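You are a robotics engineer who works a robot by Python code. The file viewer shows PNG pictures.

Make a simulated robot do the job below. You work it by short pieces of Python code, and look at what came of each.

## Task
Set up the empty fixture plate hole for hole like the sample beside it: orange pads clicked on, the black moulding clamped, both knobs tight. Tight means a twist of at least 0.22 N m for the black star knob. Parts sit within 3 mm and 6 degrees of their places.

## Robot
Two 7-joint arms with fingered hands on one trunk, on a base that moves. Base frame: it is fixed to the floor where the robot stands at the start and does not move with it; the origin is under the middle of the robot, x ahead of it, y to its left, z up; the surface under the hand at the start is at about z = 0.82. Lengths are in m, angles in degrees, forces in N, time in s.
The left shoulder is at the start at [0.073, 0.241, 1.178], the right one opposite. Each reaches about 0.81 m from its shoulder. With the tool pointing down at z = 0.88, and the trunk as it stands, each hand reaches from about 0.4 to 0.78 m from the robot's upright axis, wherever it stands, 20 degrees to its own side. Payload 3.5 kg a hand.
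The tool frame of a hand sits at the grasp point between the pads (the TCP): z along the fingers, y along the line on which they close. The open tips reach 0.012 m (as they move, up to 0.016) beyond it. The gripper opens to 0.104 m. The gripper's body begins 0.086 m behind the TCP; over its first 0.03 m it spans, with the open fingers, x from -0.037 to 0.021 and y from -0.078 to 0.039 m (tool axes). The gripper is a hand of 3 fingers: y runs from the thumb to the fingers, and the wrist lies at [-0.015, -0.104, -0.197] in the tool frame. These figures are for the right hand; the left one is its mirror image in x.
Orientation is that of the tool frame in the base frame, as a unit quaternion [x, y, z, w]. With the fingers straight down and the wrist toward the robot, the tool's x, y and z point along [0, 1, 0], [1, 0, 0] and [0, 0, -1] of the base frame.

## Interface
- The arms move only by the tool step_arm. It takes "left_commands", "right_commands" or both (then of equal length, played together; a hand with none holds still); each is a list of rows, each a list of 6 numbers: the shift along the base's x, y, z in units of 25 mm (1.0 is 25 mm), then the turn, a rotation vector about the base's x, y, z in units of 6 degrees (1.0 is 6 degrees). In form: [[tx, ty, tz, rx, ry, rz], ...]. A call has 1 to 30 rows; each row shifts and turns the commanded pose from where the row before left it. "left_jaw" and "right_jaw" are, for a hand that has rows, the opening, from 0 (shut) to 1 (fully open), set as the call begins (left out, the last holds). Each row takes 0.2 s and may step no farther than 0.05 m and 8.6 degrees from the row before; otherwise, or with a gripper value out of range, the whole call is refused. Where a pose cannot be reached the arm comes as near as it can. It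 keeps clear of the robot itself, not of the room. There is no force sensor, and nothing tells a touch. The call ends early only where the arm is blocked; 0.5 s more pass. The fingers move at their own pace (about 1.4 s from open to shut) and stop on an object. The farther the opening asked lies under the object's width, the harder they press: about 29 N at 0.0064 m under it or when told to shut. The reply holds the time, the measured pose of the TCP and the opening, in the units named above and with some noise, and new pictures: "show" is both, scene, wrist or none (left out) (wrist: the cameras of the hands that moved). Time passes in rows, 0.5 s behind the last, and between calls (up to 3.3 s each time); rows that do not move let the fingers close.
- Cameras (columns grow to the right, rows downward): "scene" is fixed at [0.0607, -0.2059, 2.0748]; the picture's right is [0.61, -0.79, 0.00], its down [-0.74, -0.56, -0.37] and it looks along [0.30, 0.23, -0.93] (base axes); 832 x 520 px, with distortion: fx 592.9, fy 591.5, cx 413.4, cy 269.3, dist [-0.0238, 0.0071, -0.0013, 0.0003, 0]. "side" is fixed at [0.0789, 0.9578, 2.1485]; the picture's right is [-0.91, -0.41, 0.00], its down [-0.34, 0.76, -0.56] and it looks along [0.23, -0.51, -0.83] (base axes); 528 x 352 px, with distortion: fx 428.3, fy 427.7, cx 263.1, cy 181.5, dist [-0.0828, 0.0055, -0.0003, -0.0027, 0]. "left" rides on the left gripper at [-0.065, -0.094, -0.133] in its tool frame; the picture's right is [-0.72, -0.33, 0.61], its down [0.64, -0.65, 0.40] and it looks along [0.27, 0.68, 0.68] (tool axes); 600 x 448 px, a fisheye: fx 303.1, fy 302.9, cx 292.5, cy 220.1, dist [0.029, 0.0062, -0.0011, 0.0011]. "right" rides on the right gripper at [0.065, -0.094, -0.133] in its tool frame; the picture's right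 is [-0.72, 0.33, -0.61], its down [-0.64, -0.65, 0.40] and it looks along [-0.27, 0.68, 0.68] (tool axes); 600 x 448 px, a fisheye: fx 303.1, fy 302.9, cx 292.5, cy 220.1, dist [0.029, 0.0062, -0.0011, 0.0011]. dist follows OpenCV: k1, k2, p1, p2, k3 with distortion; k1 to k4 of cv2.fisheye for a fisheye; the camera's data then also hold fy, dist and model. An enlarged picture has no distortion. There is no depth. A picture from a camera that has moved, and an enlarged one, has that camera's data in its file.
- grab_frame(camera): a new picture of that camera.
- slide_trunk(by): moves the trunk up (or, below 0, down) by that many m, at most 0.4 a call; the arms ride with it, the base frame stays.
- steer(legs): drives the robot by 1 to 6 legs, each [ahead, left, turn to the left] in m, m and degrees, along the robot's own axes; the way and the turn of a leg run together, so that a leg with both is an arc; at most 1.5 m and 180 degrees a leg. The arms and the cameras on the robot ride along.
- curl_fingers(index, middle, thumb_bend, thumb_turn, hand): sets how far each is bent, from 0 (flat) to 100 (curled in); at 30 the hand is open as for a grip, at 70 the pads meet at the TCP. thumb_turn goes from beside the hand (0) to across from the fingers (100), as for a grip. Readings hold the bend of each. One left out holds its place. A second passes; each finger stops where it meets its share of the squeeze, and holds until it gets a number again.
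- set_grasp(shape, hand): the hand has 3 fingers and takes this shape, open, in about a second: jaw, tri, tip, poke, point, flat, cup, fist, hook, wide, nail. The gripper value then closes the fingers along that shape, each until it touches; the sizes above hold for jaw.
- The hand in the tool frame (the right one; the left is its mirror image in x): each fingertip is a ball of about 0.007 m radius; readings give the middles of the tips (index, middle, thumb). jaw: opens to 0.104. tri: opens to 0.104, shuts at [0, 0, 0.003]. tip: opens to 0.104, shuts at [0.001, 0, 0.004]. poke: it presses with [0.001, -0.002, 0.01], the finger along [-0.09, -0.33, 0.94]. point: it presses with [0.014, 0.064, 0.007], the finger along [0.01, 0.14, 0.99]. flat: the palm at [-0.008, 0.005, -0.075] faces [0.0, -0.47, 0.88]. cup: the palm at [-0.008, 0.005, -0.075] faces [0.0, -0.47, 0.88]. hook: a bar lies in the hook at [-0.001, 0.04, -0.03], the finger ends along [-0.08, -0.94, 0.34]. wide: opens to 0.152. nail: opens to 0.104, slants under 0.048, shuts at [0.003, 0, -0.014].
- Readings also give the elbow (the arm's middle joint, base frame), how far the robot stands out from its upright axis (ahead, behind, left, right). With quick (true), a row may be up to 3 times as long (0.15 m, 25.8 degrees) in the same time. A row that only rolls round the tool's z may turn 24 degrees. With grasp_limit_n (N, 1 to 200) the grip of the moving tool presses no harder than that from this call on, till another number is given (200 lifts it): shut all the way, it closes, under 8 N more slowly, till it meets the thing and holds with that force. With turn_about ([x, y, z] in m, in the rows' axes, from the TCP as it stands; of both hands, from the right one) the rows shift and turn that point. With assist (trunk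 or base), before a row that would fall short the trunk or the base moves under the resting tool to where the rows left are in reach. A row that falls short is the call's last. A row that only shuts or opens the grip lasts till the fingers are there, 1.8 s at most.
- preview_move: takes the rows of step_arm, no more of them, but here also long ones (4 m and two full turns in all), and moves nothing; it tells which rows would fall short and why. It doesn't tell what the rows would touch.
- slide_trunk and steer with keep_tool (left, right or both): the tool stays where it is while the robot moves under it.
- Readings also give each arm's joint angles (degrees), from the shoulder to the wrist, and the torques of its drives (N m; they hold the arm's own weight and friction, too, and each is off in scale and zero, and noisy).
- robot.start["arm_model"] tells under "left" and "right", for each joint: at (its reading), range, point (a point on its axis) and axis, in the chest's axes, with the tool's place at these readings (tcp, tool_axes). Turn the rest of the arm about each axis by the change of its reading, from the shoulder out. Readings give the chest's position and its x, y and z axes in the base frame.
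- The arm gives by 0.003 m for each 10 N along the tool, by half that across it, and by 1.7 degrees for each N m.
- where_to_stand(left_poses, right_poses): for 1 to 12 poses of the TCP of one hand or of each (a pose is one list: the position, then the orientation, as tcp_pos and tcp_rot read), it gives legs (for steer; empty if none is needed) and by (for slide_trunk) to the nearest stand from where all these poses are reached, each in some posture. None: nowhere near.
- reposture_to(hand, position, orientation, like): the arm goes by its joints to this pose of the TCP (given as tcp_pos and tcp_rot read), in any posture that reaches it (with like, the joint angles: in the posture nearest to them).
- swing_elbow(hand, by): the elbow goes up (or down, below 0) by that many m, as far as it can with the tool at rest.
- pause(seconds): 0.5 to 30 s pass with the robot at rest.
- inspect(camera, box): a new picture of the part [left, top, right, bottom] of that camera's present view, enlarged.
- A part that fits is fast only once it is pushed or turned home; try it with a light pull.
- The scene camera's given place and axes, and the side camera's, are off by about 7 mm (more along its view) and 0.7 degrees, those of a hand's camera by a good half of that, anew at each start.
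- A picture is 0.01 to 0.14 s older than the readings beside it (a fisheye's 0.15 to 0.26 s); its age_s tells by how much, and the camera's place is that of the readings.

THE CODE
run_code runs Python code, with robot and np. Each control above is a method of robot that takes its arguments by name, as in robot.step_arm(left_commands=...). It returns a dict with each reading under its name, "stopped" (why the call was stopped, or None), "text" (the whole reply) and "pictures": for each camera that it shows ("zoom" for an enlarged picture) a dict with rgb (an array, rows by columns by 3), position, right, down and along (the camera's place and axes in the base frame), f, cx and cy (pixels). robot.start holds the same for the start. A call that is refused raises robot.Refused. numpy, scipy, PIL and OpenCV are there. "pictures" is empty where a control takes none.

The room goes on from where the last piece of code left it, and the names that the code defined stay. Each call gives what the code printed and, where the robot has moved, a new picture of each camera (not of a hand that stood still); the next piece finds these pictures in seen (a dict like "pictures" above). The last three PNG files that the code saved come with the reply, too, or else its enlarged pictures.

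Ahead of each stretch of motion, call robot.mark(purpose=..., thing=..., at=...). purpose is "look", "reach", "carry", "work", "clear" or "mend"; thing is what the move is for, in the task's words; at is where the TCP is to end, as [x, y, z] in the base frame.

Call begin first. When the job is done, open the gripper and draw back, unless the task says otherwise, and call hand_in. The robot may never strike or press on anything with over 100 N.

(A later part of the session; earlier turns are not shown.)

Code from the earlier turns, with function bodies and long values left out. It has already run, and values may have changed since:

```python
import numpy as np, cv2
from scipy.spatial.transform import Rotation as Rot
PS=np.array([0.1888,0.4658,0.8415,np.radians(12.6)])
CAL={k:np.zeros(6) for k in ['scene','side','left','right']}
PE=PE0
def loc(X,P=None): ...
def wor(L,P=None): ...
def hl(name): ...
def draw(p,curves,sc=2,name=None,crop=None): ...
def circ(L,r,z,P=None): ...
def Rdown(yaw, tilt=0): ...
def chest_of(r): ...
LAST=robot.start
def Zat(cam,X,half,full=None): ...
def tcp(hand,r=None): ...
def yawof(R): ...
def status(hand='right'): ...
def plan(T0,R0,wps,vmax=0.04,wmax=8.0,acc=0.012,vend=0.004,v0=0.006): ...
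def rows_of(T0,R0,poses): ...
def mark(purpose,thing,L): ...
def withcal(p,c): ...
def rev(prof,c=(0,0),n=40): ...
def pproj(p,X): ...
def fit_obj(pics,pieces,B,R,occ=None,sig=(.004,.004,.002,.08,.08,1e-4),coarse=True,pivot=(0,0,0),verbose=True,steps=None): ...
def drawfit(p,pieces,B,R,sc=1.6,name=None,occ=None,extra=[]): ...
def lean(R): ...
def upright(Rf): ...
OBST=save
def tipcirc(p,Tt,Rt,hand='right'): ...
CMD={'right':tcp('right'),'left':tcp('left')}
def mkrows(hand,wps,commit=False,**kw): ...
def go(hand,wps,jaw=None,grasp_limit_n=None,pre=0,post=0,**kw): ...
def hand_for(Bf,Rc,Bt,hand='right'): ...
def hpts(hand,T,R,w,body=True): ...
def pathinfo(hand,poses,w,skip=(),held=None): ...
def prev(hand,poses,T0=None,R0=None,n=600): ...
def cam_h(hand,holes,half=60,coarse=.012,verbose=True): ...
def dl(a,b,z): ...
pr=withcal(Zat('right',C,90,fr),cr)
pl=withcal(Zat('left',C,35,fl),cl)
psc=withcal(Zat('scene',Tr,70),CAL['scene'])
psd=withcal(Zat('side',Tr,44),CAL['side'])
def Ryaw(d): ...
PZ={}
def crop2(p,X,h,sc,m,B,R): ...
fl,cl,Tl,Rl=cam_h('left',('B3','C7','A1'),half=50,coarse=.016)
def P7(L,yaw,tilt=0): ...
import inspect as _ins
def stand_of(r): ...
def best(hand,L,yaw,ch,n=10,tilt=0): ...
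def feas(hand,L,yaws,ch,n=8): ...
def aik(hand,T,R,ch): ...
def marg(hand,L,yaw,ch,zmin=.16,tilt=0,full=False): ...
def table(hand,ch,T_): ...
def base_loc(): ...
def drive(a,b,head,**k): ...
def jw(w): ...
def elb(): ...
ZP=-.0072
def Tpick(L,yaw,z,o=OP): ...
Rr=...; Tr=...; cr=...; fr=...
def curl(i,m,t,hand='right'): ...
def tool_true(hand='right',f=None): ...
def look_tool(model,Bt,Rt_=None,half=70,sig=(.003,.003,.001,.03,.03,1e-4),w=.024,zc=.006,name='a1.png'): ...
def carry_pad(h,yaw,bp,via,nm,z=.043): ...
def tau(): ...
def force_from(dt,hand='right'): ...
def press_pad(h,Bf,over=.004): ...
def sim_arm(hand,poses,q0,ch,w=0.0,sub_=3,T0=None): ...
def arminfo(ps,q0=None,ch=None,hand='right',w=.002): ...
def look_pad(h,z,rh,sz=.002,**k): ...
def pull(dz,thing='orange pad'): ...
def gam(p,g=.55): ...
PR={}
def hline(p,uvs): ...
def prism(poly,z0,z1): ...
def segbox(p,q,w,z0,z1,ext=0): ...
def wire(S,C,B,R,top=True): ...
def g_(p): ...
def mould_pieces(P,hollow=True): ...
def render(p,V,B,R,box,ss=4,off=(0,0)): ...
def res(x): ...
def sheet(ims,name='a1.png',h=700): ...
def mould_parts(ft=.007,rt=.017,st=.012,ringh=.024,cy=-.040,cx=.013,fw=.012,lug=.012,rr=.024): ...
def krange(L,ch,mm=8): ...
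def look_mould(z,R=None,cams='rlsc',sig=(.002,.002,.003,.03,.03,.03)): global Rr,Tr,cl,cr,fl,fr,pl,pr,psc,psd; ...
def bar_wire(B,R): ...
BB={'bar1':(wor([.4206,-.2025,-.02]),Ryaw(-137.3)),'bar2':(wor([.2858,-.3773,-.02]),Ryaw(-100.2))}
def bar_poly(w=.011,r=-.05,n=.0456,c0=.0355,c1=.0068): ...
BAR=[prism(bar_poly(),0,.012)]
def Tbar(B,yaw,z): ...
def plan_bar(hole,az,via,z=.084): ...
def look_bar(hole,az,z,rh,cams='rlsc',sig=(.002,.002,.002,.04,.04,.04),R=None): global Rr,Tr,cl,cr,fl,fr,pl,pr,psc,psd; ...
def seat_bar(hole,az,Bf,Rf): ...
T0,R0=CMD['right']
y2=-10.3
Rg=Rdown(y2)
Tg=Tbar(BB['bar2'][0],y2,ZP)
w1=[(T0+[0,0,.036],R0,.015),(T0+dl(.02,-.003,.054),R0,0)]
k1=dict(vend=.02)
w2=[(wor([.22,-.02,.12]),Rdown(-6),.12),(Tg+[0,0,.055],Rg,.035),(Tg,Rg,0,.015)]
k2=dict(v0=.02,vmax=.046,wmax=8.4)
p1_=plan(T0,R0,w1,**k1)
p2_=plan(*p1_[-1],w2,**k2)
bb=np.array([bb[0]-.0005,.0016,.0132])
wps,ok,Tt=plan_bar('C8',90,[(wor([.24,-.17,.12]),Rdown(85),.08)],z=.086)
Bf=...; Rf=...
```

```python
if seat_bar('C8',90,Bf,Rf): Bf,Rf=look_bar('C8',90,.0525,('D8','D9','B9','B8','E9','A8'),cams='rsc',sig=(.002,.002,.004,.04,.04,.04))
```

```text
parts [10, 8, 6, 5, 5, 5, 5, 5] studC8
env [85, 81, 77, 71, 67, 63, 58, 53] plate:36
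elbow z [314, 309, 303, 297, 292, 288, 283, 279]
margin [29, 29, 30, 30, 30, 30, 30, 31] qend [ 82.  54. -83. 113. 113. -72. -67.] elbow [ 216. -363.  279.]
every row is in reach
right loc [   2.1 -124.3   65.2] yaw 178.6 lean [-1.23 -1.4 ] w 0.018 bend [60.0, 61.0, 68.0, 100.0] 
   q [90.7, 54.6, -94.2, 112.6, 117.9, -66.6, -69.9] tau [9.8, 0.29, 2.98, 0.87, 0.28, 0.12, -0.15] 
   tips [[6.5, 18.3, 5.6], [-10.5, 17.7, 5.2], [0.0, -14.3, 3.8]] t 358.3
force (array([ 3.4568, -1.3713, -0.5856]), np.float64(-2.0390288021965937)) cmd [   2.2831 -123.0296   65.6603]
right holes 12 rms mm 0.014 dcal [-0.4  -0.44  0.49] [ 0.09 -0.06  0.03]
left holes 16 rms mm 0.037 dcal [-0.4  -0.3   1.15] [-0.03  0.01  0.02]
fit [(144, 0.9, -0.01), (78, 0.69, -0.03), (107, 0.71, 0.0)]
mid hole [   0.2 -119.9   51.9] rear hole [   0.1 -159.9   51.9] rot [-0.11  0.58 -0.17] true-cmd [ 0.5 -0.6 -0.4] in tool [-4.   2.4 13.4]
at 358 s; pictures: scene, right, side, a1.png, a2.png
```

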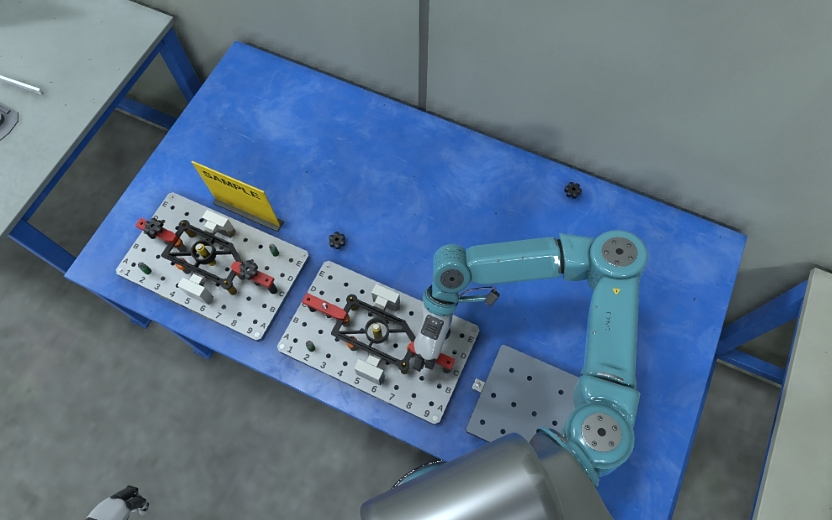

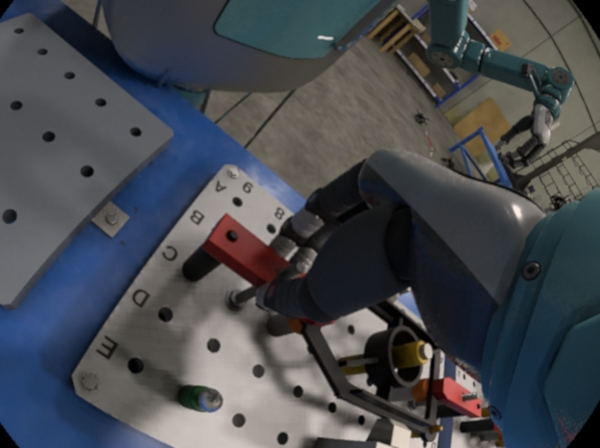

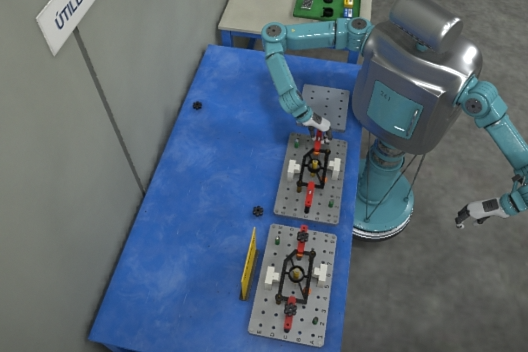

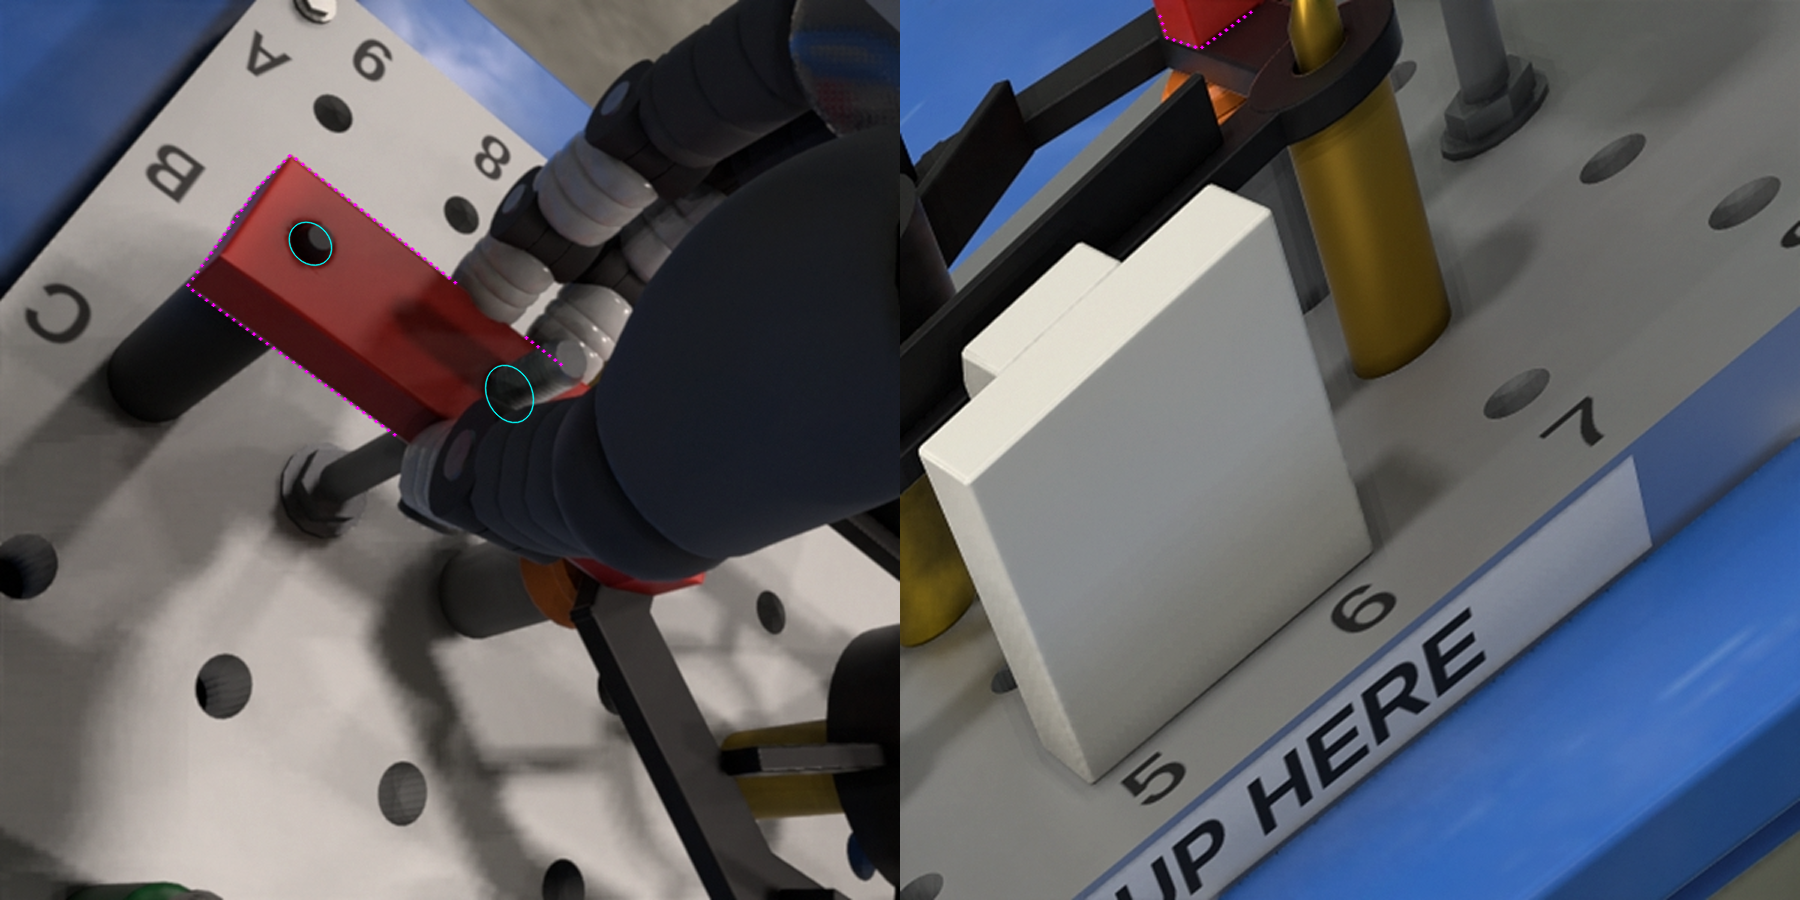

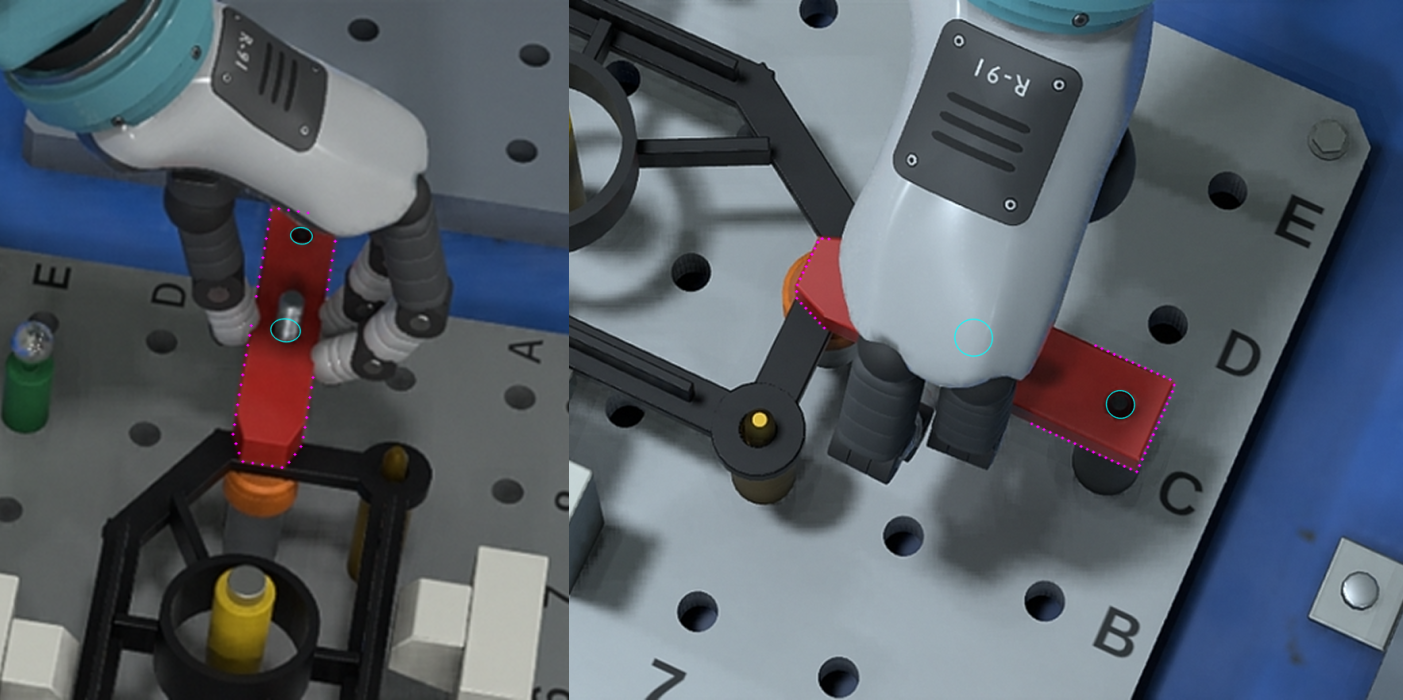

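```python
OBST['barR']=[('box',0,-.122,.011,.048,.0645)]
def knob_model(R_=.014,r=.0068,z0=.008,z1=.0195,z2=.0215,hub=.012,boss=.009):
    V=[rev([(r,z0),(r,z1),(r*.72,z1+(z2-z1)*.7),(r*.3,z2)],(R_*np.cos(t),R_*np.sin(t)),n=20) for t in np.radians(np.arange(6)*60)]
    return V+[rev([(hub,z0),(hub,z2)],n=24),rev([(boss,0),(boss,z0)],n=24)]
KNOB=knob_model()
K={'knob1':(wor([.1688,.1896,-.02]),Ryaw(29.5)),'knob2':(wor([.5215,-.2598,-.02]),Ryaw(39.7))}
pk=withcal(Zat('left',K['knob1'][0]+[0,0,.011],14,fl),cl)
pp=PZ['knob1']+[withcal(Zat('side',K['knob1'][0],44),CAL['side'])]
B,R,_=fit_obj(pp[:2],KNOB,*K['knob1'],None,sig=(.002,.002,.0003,1e-4,1e-4,.05));K['knob1']=(B,R);print(loc(B)*1000,np.degrees((Ryaw(0).inv()*R).as_rotvec()))
i1=drawfit(g_(pk),KNOB,B,R,1.2)
B2,R2,_=fit_obj([PR['knob2']],KNOB,*K['knob2'],None,sig=(.003,.003,.002,1e-4,1e-4,.05));print(loc(B2)*1000,np.degrees((Ryaw(0).inv()*R2).as_rotvec()))
i2=drawfit(g_(PR['knob2']),KNOB,B2,R2,1.2)
sheet([i1,i2],'a1.png',h=800)
ps_=withcal(Zat('left',wor([0,.12,.072]),7,fl),cl);im=draw(ps_,[circ([0,.12,0],.004,z) for z in(.064,.080)],1.5)
Xs=wor([0,-.12,.075],PS);pq=withcal(Zat('left',Xs,14,fl),cl)
Bs,Rs,_=fit_obj([pq,withcal(Zat('scene',Xs,69),CAL['scene']),withcal(Zat('side',Xs,44),CAL['side'])],KNOB,wor([0,-.12,.064],PS),Ryaw(10),None,sig=(.001,.001,.002,1e-4,1e-4,.4));print('sample knob',(Bs-wor([0,-.12,0],PS))*1000)
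sheet([im,drawfit(g_(pq),KNOB,Bs,Rs,1.5)],'a2.png',h=900)
```

```text
fit [(116, 0.35, 0.4), (78, 0.28, 0.54)]
[169.1142 189.4712 -19.5054] [ 0.0001 -0.     30.9341]
fit [(260, 0.75, -0.02)]
[ 524.8243 -264.5579  -24.4544] [-0.0015 -0.0005 39.8702]
fit [(137, 0.5, 0.14), (135, 0.3, 0.37), (88, 0.34, 0.37)]
sample knob [ 0.0935  0.0448 65.5955]
at 358 s; pictures: a1.png, a2.png
```

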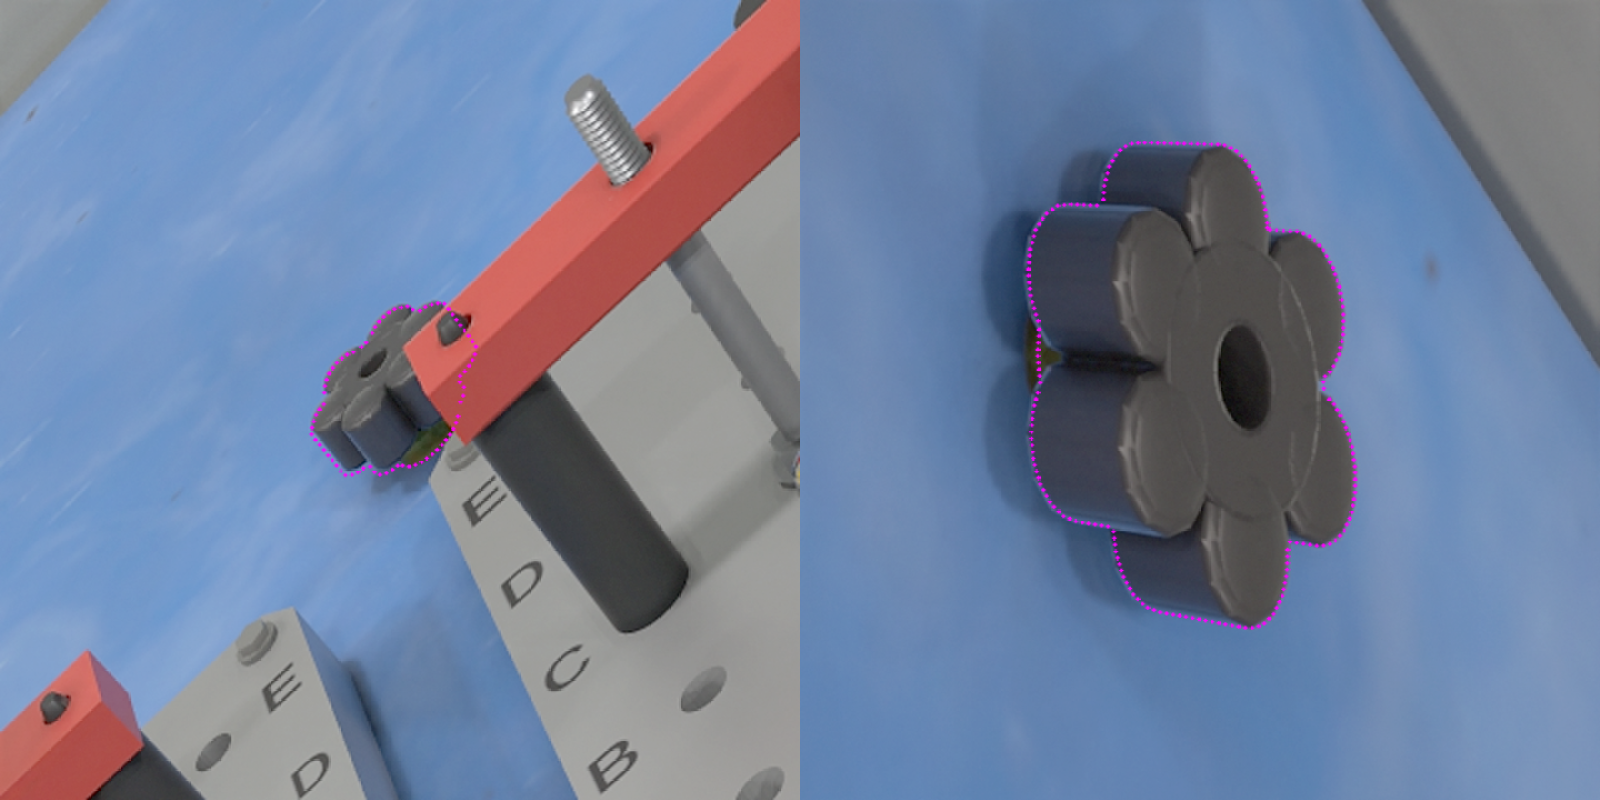

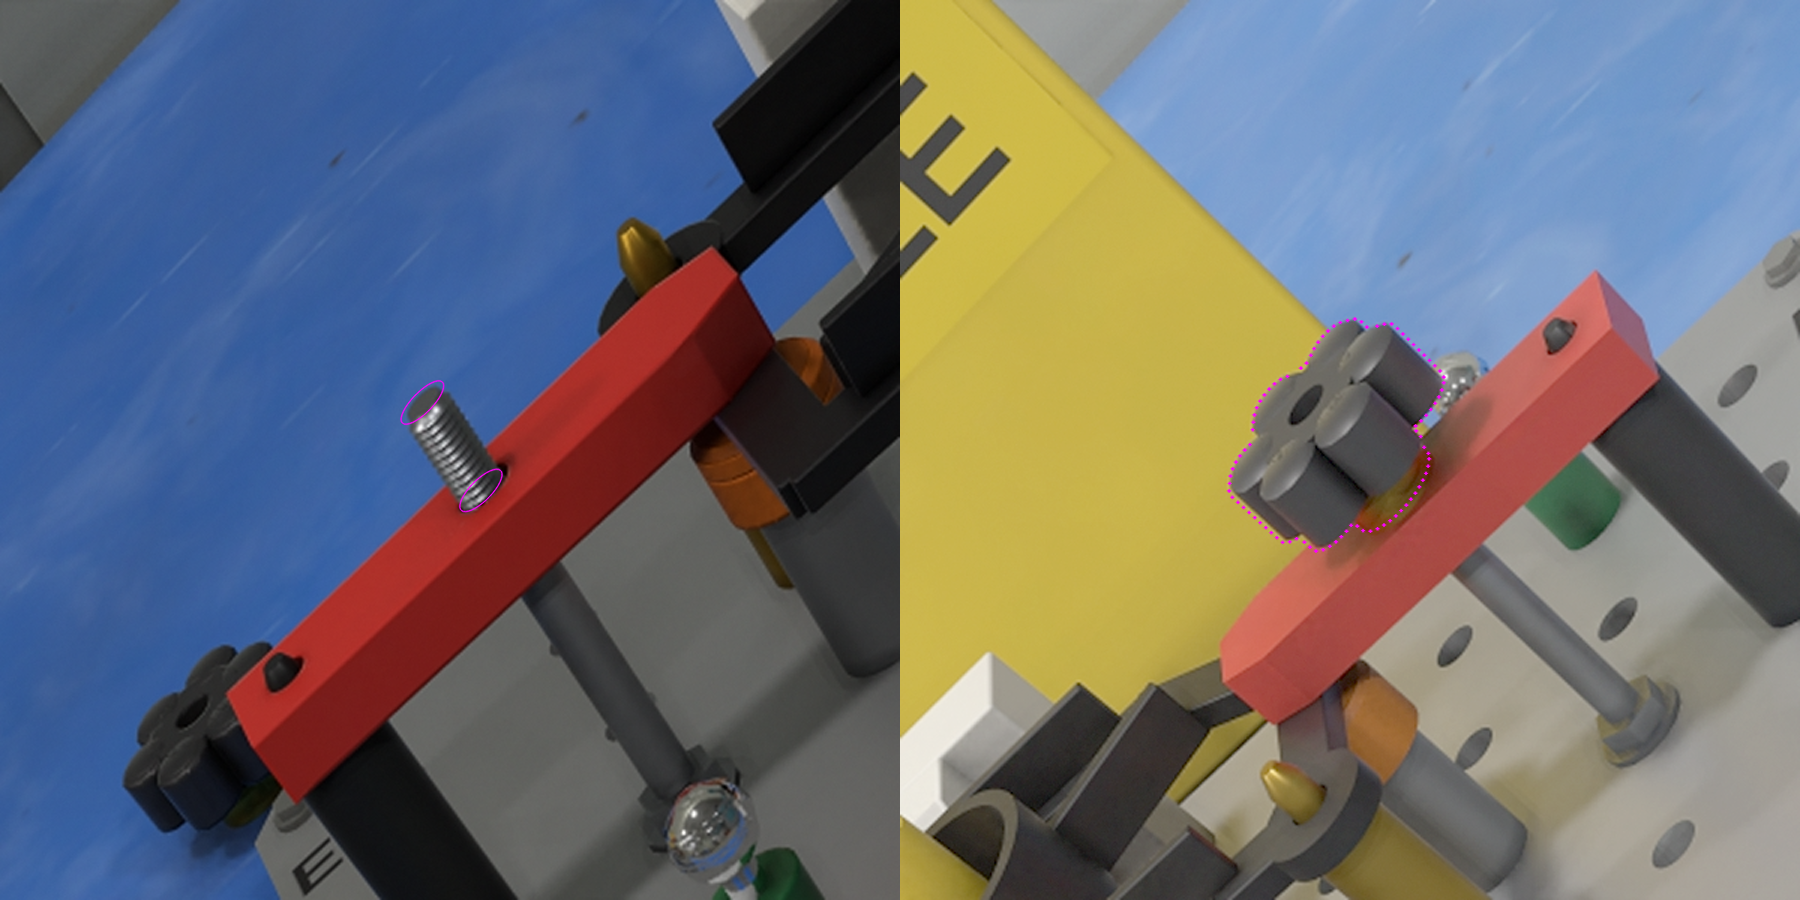

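```python
best_=[]
for R_ in(.0132,.0136,.014):
  for r in(.0062,.0066):
    for z0,z1,z2 in((.008,.0195,.0215),(.009,.0205,.022),(.010,.021,.023)):
        M=knob_model(R_,r,z0,z1,z2);s=0
        B,R,i1=fit_obj(PZ['knob1'],M,*K['knob1'],None,sig=(.002,.002,.0003,1e-4,1e-4,.05),coarse=False,verbose=False)
        Bs,Rs2,i2=fit_obj([pq],M,wor([0,-.12,.0645],PS),Rs,None,sig=(.0003,.0003,.002,1e-4,1e-4,.05),coarse=False,verbose=False)
        best_.append((i1[0][1]+i1[1][1]+i2[0][1],R_,r,z0,i1,i2,round((Bs[2]-PS[2])*1000,1)))
for b_ in sorted(best_,key=lambda x:-x[0])[:5]:print(b_)
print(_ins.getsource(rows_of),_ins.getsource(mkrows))
ch=chest_of(LAST)
for y in(-30,-15,0,30,90,150,165,180,195):print(y,[int(marg('right',(0,120,z),y,ch)) for z in(76,92)],end='; ')
print([ (y,int(marg('right',(169,190,0),y,ch)),int(marg('right',(169,190,0),y,ch,full=True)[3]*1000)) for y in(30,60,90)])
```

```text
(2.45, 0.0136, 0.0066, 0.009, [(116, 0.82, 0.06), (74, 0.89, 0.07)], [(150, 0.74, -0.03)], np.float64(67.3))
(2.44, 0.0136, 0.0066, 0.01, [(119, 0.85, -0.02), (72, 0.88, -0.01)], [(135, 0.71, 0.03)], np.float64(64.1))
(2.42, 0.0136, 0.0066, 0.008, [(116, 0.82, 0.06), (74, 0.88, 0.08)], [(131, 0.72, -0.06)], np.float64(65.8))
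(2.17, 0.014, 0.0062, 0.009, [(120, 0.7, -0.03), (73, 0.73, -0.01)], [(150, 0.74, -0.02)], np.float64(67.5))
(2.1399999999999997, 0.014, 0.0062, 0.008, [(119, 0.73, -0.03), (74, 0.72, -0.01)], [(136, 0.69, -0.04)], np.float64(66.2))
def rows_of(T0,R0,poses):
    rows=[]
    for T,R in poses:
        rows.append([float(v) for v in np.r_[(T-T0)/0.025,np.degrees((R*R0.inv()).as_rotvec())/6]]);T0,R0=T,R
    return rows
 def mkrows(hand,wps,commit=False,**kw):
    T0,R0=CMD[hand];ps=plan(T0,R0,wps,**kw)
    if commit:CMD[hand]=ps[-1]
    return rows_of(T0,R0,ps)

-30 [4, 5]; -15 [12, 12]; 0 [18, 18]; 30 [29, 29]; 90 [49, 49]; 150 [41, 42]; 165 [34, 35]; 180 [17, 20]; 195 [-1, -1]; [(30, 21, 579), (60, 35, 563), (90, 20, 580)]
at 358 s; pictures: none, as the robot has not moved
```

```python
KNOB=knob_model(.0136,.0066,.010,.021,.023)
for k in K:
    B,R,_=fit_obj(PZ[k],KNOB,np.r_[K[k][0][:2],PE[2]-.02],K[k][1],None,sig=(.002,.002,.0003,1e-4,1e-4,.05));K[k]=(B,R);print(k,loc(B)*1000,np.degrees((Ryaw(0).inv()*R).as_rotvec()))
def kyaw(R): return np.degrees((Ryaw(0).inv()*R).as_rotvec()[2])
BIAS=dl(.001,-.0005,-.0007);ZK=.0193;OK_=np.array([-.001,.0005,0])
T0,R0=CMD['right'];yk=kyaw(K['knob1'][1])+30;Rg=Rdown(yk);Tg=Tpick(loc(K['knob1'][0]),yk,-.02+ZK,o=OK_)
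w1=[(T0+[0,0,.036],R0,.015),(T0+dl(.02,.005,.054),R0,0)];k1=dict(vend=.02)
w2=[(wor([.12,.04,.125]),Rdown(112),.08),(Tg+[0,0,.06],Rg,.03),(Tg,Rg,0,.015)];k2=dict(v0=.02,vmax=.046,wmax=8.4)
p1_=plan(T0,R0,w1,**k1);p2_=plan(*p1_[-1],w2,**k2);pathinfo('right',[(T0,R0)]+p1_,.038,skip=('barR',));pathinfo('right',p2_,.05);q=arminfo(p1_+p2_,w=.1)
if prev('right',p1_+p2_):
    mark('clear','red clamp bar',loc(w1[-1][0]));go('right',w1,jaw=jw(.038),pre=2,**k1)
    mark('reach','black star knob',loc(Tg));go('right',w2,jaw=jw(.050),post=2,**k2);status('right');print(elb())
    T,R=tcp('right');bk,Bf,Rf=look_tool(KNOB,R.inv().apply(K['knob1'][0]-T),K['knob1'][1],half=70,sig=(.003,.003,.001,1e-4,1e-4,.05),w=.05,zc=.014);print(kyaw(Rf))
```

```text
fit [(119, 0.84, -0.02), (72, 0.88, -0.01)]
knob1 [169.0896 189.541  -20.2001] [ 0.    -0.    30.688]
fit [(108, 0.83, -0.03), (54, 0.19, 0.14)]
knob2 [ 521.9458 -259.8082  -20.1634] [-0.     -0.0001 39.9482]
parts [13, 13, 17, 28] studC8
env [53, 65, 89, 107] plate:36
parts [29, 37, 47, 43, 46, 49, 50, 50, 53, 56, 53, 58, 71, 86, 102, 91, 78, 66, 59] studC8
env [108, 108, 109, 110, 110, 111, 112, 111, 108, 102, 93, 84, 70, 66, 60, 42, 32, 17, 8] table:36
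elbow z [304, 310, 314, 311, 309, 308, 307, 306, 305, 305, 305, 304, 301, 297, 293, 288, 283, 280, 269, 261, 254, 248]
margin [30, 30, 33, 34, 36, 38, 40, 42, 44, 46, 48, 51, 54, 59, 59, 53, 47, 41, 37, 36, 35, 34] qend [ 81.  12. -81.  41.  52. -50.  38.] elbow [  97. -182.  249.]
every row is in reach
right loc [166.3 190.1  -0.9] yaw 60.9 lean [0.26 0.03] w 0.0477 bend [50.0, 51.0, 52.0, 100.0] 
   q [90.8, 11.3, -108.4, 41.6, 73.2, -40.6, 44.5] tau [16.52, -0.91, 1.82, -0.33, -0.2, 0.39, -0.09] 
   tips [[6.2, 32.4, 3.4], [-10.8, 31.6, 4.1], [0.4, -34.0, 3.2]] t 364.0
[  97. -172.  283.]
fit [(141, 0.95, -0.01)]
in tool [-1.4 -0.3 18.7] lean [-0. -0.] at [166.7 189.8 -18.4]
30.742752815004962
at 364 s; pictures: scene, right, side, a1.png
```

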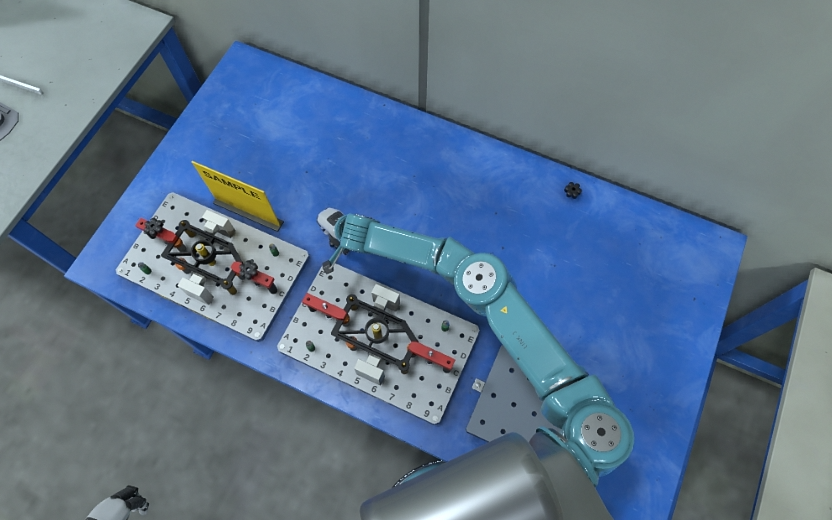

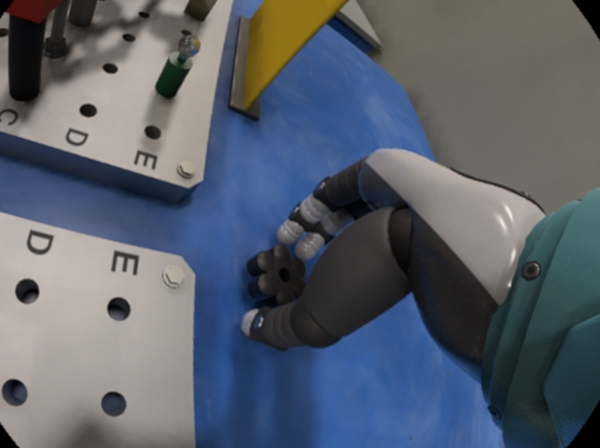

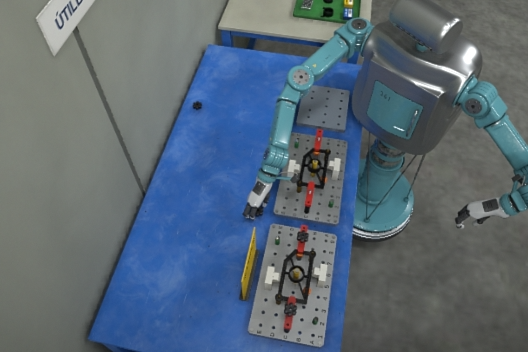

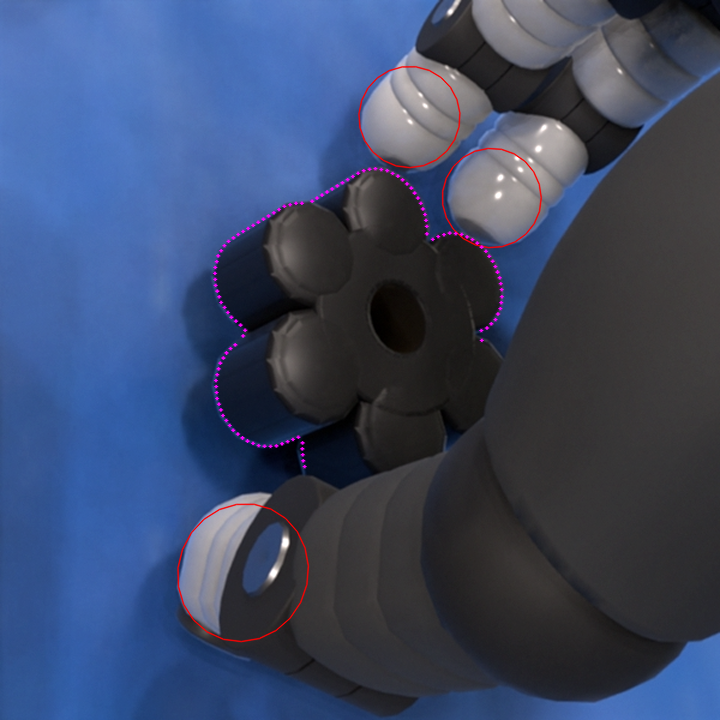

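```python
curl(59,59,66)
bk=np.array([-.001,.0003,.019])
T0,R0=CMD['right'];Rt=Rdown(166);Tt=wor(hl('C2')+[0,0,.085])-Rt.apply(bk)-BIAS
wps=[(T0+[0,0,.06],R0,.04,.02),(Tt+dl(.04,.015,.02),Rdown(145),.03),(Tt+[0,0,.014],Rt,.008),(Tt,Rt,0,.012)];ps=plan(T0,R0,wps)
pathinfo('right',ps,.036,held=(np.array([bk-[0,0,.009],bk-[0,0,.016]]),np.array([.01,.0205])));arminfo(ps,w=.1)
def look_knob(hole,z,yaw,rh,cams='rls',sig=(.002,.002,.002,.04,.04,.06),w=.036,show=True):
    global fr,cr,Tr,Rr,fl,cl,pr,pl,psd,psc
    fr,cr,Tr,Rr=cam_h('right',rh,verbose=False);B=wor(hl(hole)+[0,0,z]);Cc=B+[0,0,.012];P={}
    pr=P['r']=withcal(Zat('right',Cc,70,fr),cr)
    if 'l' in cams: fl,cl,_,_=cam_h('left',('B3','D4','A8'),half=50,coarse=.016,verbose=False);pl=P['l']=withcal(Zat('left',Cc,17,fl),cl)
    psd=P['s']=withcal(Zat('side',Cc,44),CAL['side']);psc=P['c']=withcal(Zat('scene',Cc,69),CAL['scene'])
    occ=hpts('right',Tr,Rr,w,False);Bf,Rf,_=fit_obj([P[c] for c in cams],KNOB,B,Ryaw(yaw),occ,sig=sig,pivot=(0,0,.015))
    print('knob base',(loc(Bf)*1000).round(2),'lean',lean(Rf).round(1),'lobe az %.1f'%(azk(Rf)%60),'true-cmd',((loc(Tr)-loc(CMD['right'][0]))*1000).round(1),'in tool',(Rr.inv().apply(Bf-Tr)*1000).round(1),'hand yaw %.1f'%yawof(Rr))
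    if show:
        ims=[]
        for c in cams[:3]:
            p=P[c]
            if c in 'rl': ims.append(drawfit(g_(p),KNOB,Bf,Rf,1.2,None,occ,tipcirc(p,Tr,Rr)))
            else:
                sc=3.5 if c=='s' else 2.3;im=drawfit(g_(p),KNOB,Bf,Rf,sc,None,occ);u=(pproj(p,Cc)*sc).astype(int);x0=np.clip(u[0]-280,0,im.shape[1]-560);y0=np.clip(u[1]-360,0,im.shape[0]-720);ims.append(im[y0:y0+720,x0:x0+560])
        sheet(ims,'a1.png',h=720)
    return Bf,Rf
def azk(R): v=Ryaw(0).inv().apply(R.apply([1,0,0]));return np.degrees(np.arctan2(v[1],v[0]))
RH2=('B1','B2','D1','D2','A3','B3')
if LAST['right_gripper_width']>.028 and prev('right',ps):
    mark('carry','black star knob',loc(Tt));go('right',wps,post=2);status('right');print(elb())
    Bf,Rf=look_knob('C2',.085,166-30,RH2,cams='rlsc')
```

```text
right loc [167.1 190.    0.4] yaw 60.9 lean [0.26 0.03] w 0.0302 bend [57.0, 58.0, 66.0, 100.0] 
   q [90.9, 11.4, -108.4, 41.7, 73.3, -40.6, 44.5] tau [15.3, -1.41, 1.77, -0.57, -0.01, 0.2, -0.25] 
   tips [[5.5, 23.8, 4.9], [-10.3, 22.0, 4.0], [1.2, -21.1, 4.6]] t 365.2
parts [68, 84, 103, 105, 98, 91, 85, 78, 68, 57, 50, 46, 42, 35, 30, 31, 27, 20] studC2
env [20, 39, 55, 55, 41, 30, 27, 27, 30, 38, 47, 56, 66, 75, 82, 89, 91, 88] table:36
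held [8, 28, 51, 54, 53, 50, 50, 52, 56, 59, 52, 46, 38, 30, 20, 15, 9, 0] studC2
elbow z [285, 292, 302, 304, 302, 300, 297, 294, 292, 290, 289, 289, 290, 291, 290, 290, 287, 282]
margin [35, 36, 38, 41, 44, 45, 46, 46, 46, 45, 44, 43, 41, 38, 34, 31, 29, 30] qend [ 87.  10. -68.  47. 104. -85. -72.] elbow [  94. -170.  283.]
every row is in reach
right loc [ -2.4 119.4 104.3] yaw 165.9 lean [-0.19 -0.12] w 0.0301 bend [57.0, 58.0, 66.0, 100.0] 
   q [92.7, 11.5, -83.5, 47.1, 117.6, -78.5, -74.6] tau [17.28, -1.03, 3.2, 0.66, 0.9, -0.07, -0.17] 
   tips [[5.5, 23.8, 4.9], [-12.2, 21.9, 4.3], [0.3, -20.3, 4.9]] t 369.3
[ 100. -174.  306.]
fit [(109, 0.58, -0.02), (90, 0.53, 0.03), (55, 0.48, -0.08), (57, 0.67, -0.02)]
knob base [ -0.44 120.87  82.6 ] lean [-0.  -3.9] lobe az 11.1 true-cmd [ 0.3 -0.5 -2.6] in tool [-1.9  0.3 19.5] hand yaw 165.9
at 369 s; pictures: scene, right, side, a1.png
```

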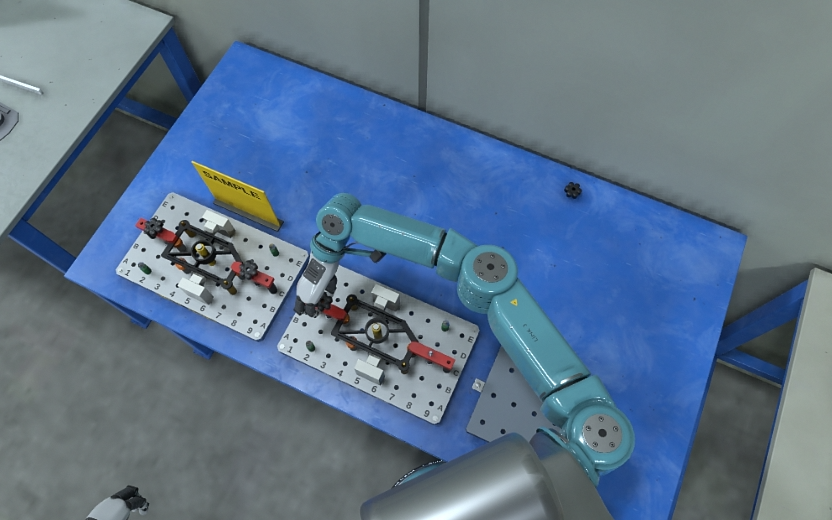

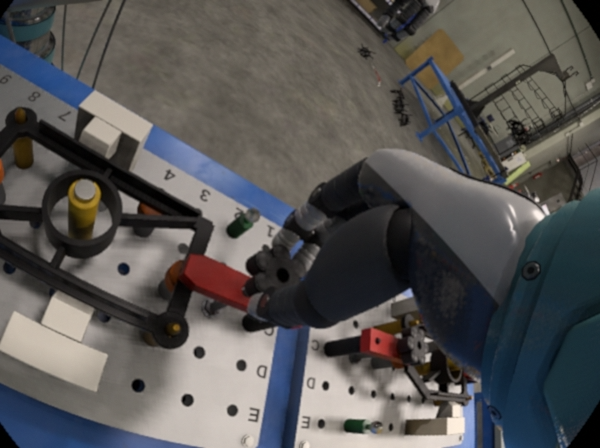

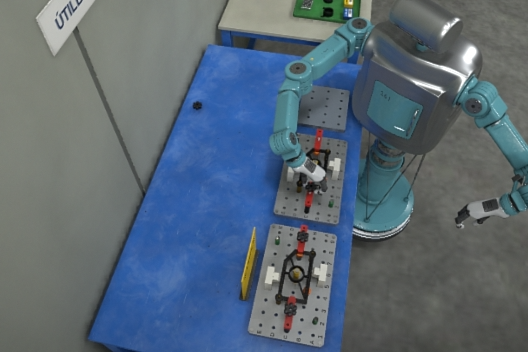

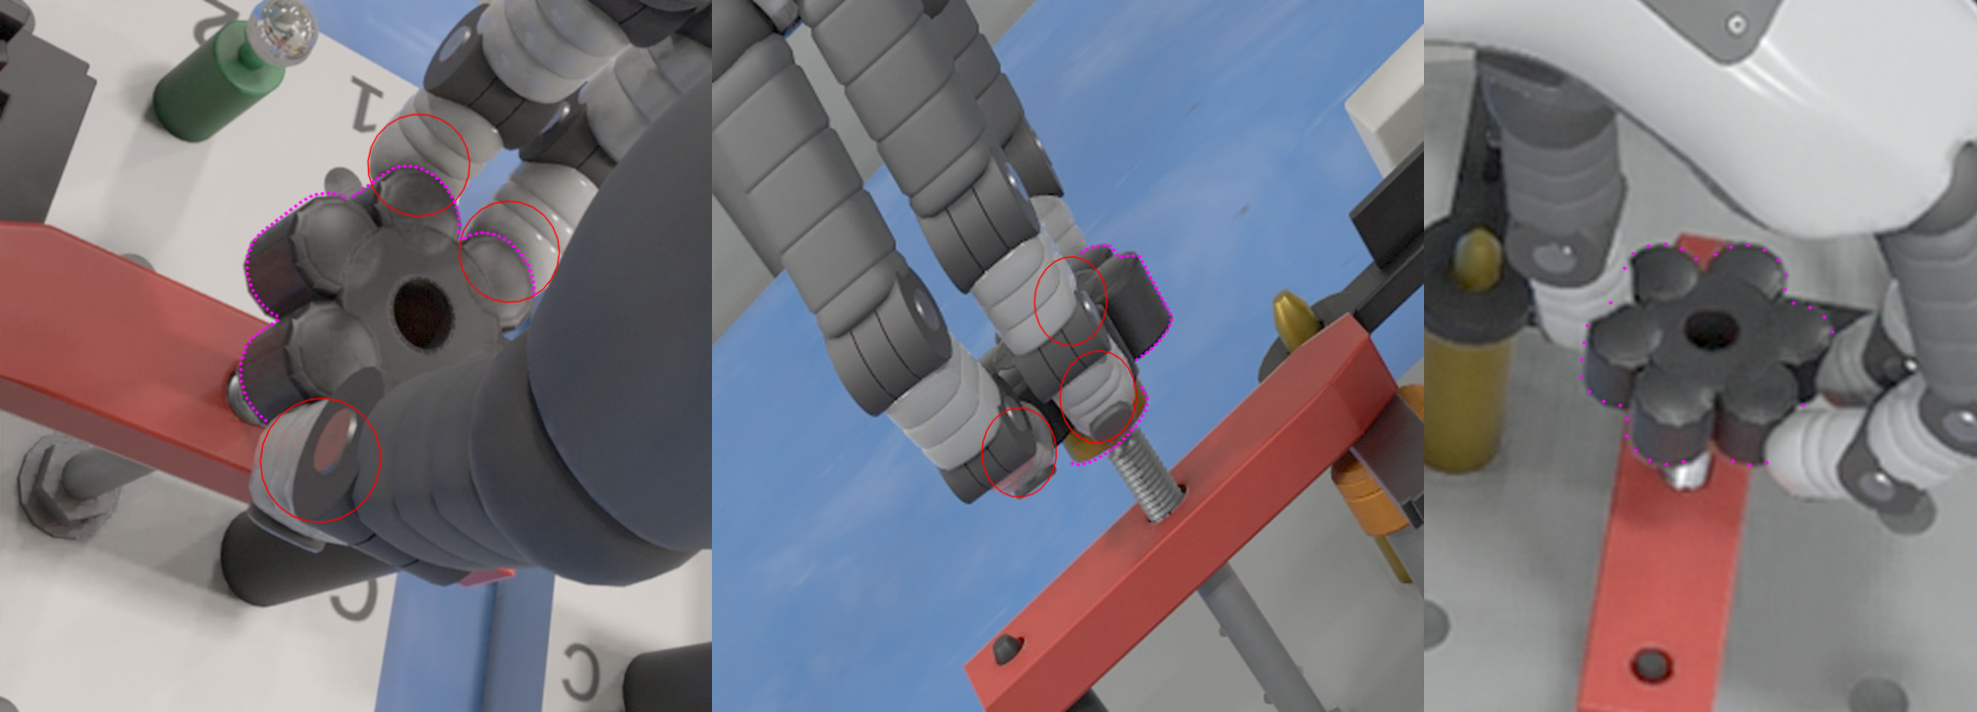

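```python
def set_knob(hole,Bf,Rf,zt,k=.85):
    Rc=Rot.from_rotvec(upright(Rf).as_rotvec()*k);H=hl(hole);z0=min(loc(Bf)[2],.082)
    Ta,Ra=hand_for(Bf,Rc,wor(H+[0,0,z0]));Tb=Ta-[0,0,z0-zt]
    wps=[(Ta,Ra,0,.005),(Tb,Ra,0,.003)];kw=dict(v0=.004,vend=.002,vmax=.008,wmax=7)
    if prev('right',plan(*CMD['right'],wps,**kw)):
        t0=tau();mark('carry','black star knob',loc(Tb));go('right',wps,post=2,**kw);status('right');print('force',force_from(tau()-t0),'cmd',loc(CMD['right'][0])*1000);return True
if set_knob('C2',Bf,Rf,.074): Bf,Rf=look_knob('C2',.0765,azk(Rf),RH2,cams='rlsc',sig=(.001,.001,.003,.04,.04,.06))
```

```text
every row is in reach
right loc [ -1.3 119.8  93.5] yaw 165.8 lean [-0.12 -3.3 ] w 0.0301 bend [57.0, 58.0, 66.0, 100.0] 
   q [92.4, 7.2, -83.7, 38.7, 117.9, -82.4, -76.7] tau [16.76, -1.69, 2.66, 1.22, 0.89, -0.08, -0.15] 
   tips [[5.5, 23.8, 4.9], [-12.2, 21.9, 4.3], [0.3, -20.3, 4.9]] t 370.6
force (array([-1.0795, -0.6351, -1.0036]), np.float64(-1.0958702971825895)) cmd [ -0.4962 119.866   96.1473]
fit [(108, 0.72, -0.07), (83, 0.78, 0.06), (53, 0.39, -0.08), (60, 0.8, -0.03)]
knob base [ -0.08 119.62  74.55] lean [1.8 0.7] lobe az 11.9 true-cmd [ 0.6 -0.7 -2. ] in tool [-1.5  0.6 19.6] hand yaw 165.9
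at 371 s; pictures: scene, right, side, a1.png
```

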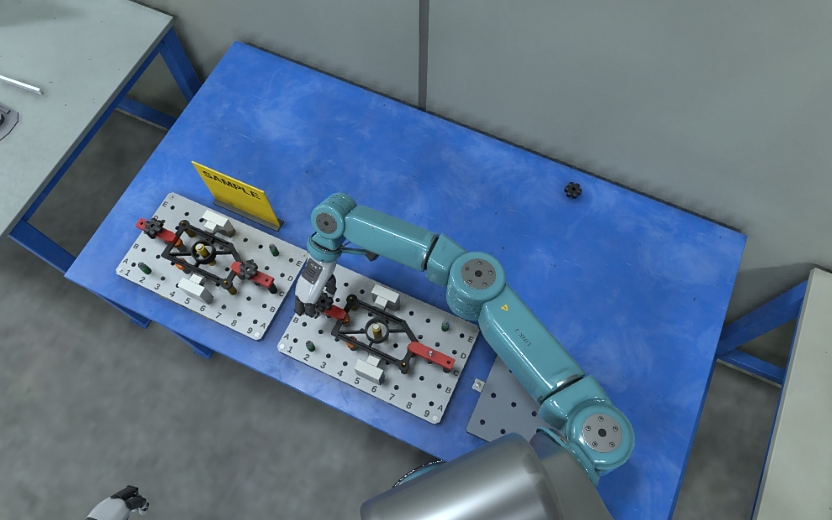

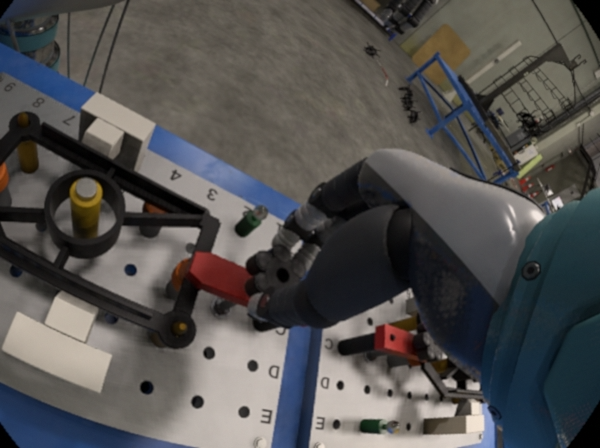

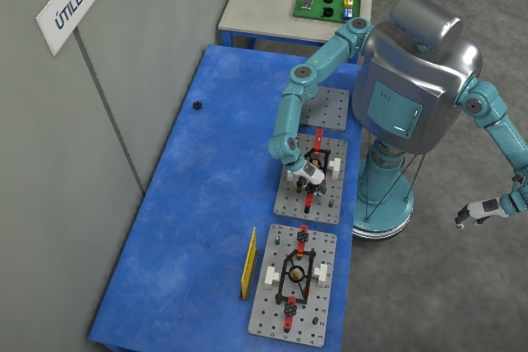

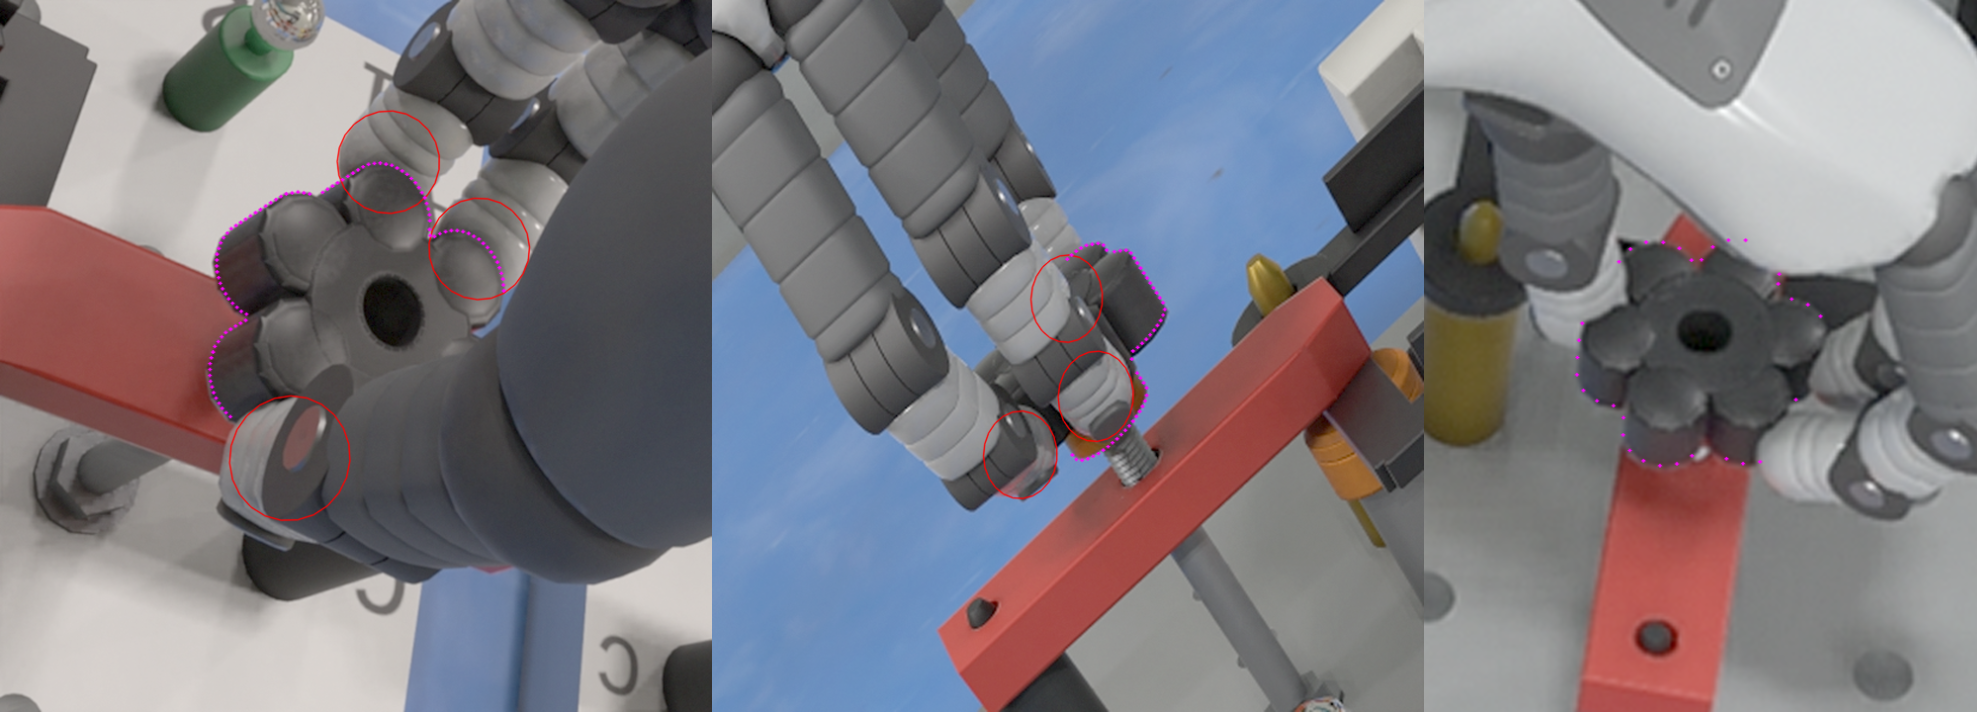

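```python
T0,R0=CMD['right'];t0=tau();Tb=T0-[0,0,.0085];mark('carry','black star knob',loc(Tb))
go('right',[(Tb,R0,0,.003)],post=2,v0=.003,vend=.002);status('right');print('force',force_from(tau()-t0),'cmd',loc(CMD['right'][0])*1000)
Bf,Rf=look_knob('C2',.068,azk(Rf),RH2,cams='rlsc',sig=(.001,.001,.003,.04,.04,.06))
```

```text
right loc [ -0.9 119.3  89.4] yaw 165.9 lean [ 0.08 -3.18] w 0.0301 bend [57.0, 58.0, 66.0, 100.0] 
   q [91.7, 7.2, -83.6, 38.7, 117.4, -81.9, -77.1] tau [14.5, -0.82, 1.46, 0.85, 0.24, -0.26, -0.19] 
   tips [[5.5, 23.8, 4.9], [-12.2, 21.9, 4.3], [0.3, -20.3, 4.9]] t 371.7
force (array([ 1.2413, -0.7266, -4.1886]), np.float64(-4.666782686085259)) cmd [ -0.4962 119.866   87.6473]
fit [(110, 0.75, -0.04), (66, 0.71, 0.05), (52, 0.4, -0.11), (62, 0.66, -0.07)]
knob base [ -0.08 119.95  68.72] lean [ 0.5 -0. ] lobe az 11.8 true-cmd [ 0.2 -0.8  0.3] in tool [-1.9  0.3 19.2] hand yaw 165.9
at 372 s; pictures: scene, right, side, a1.png
```

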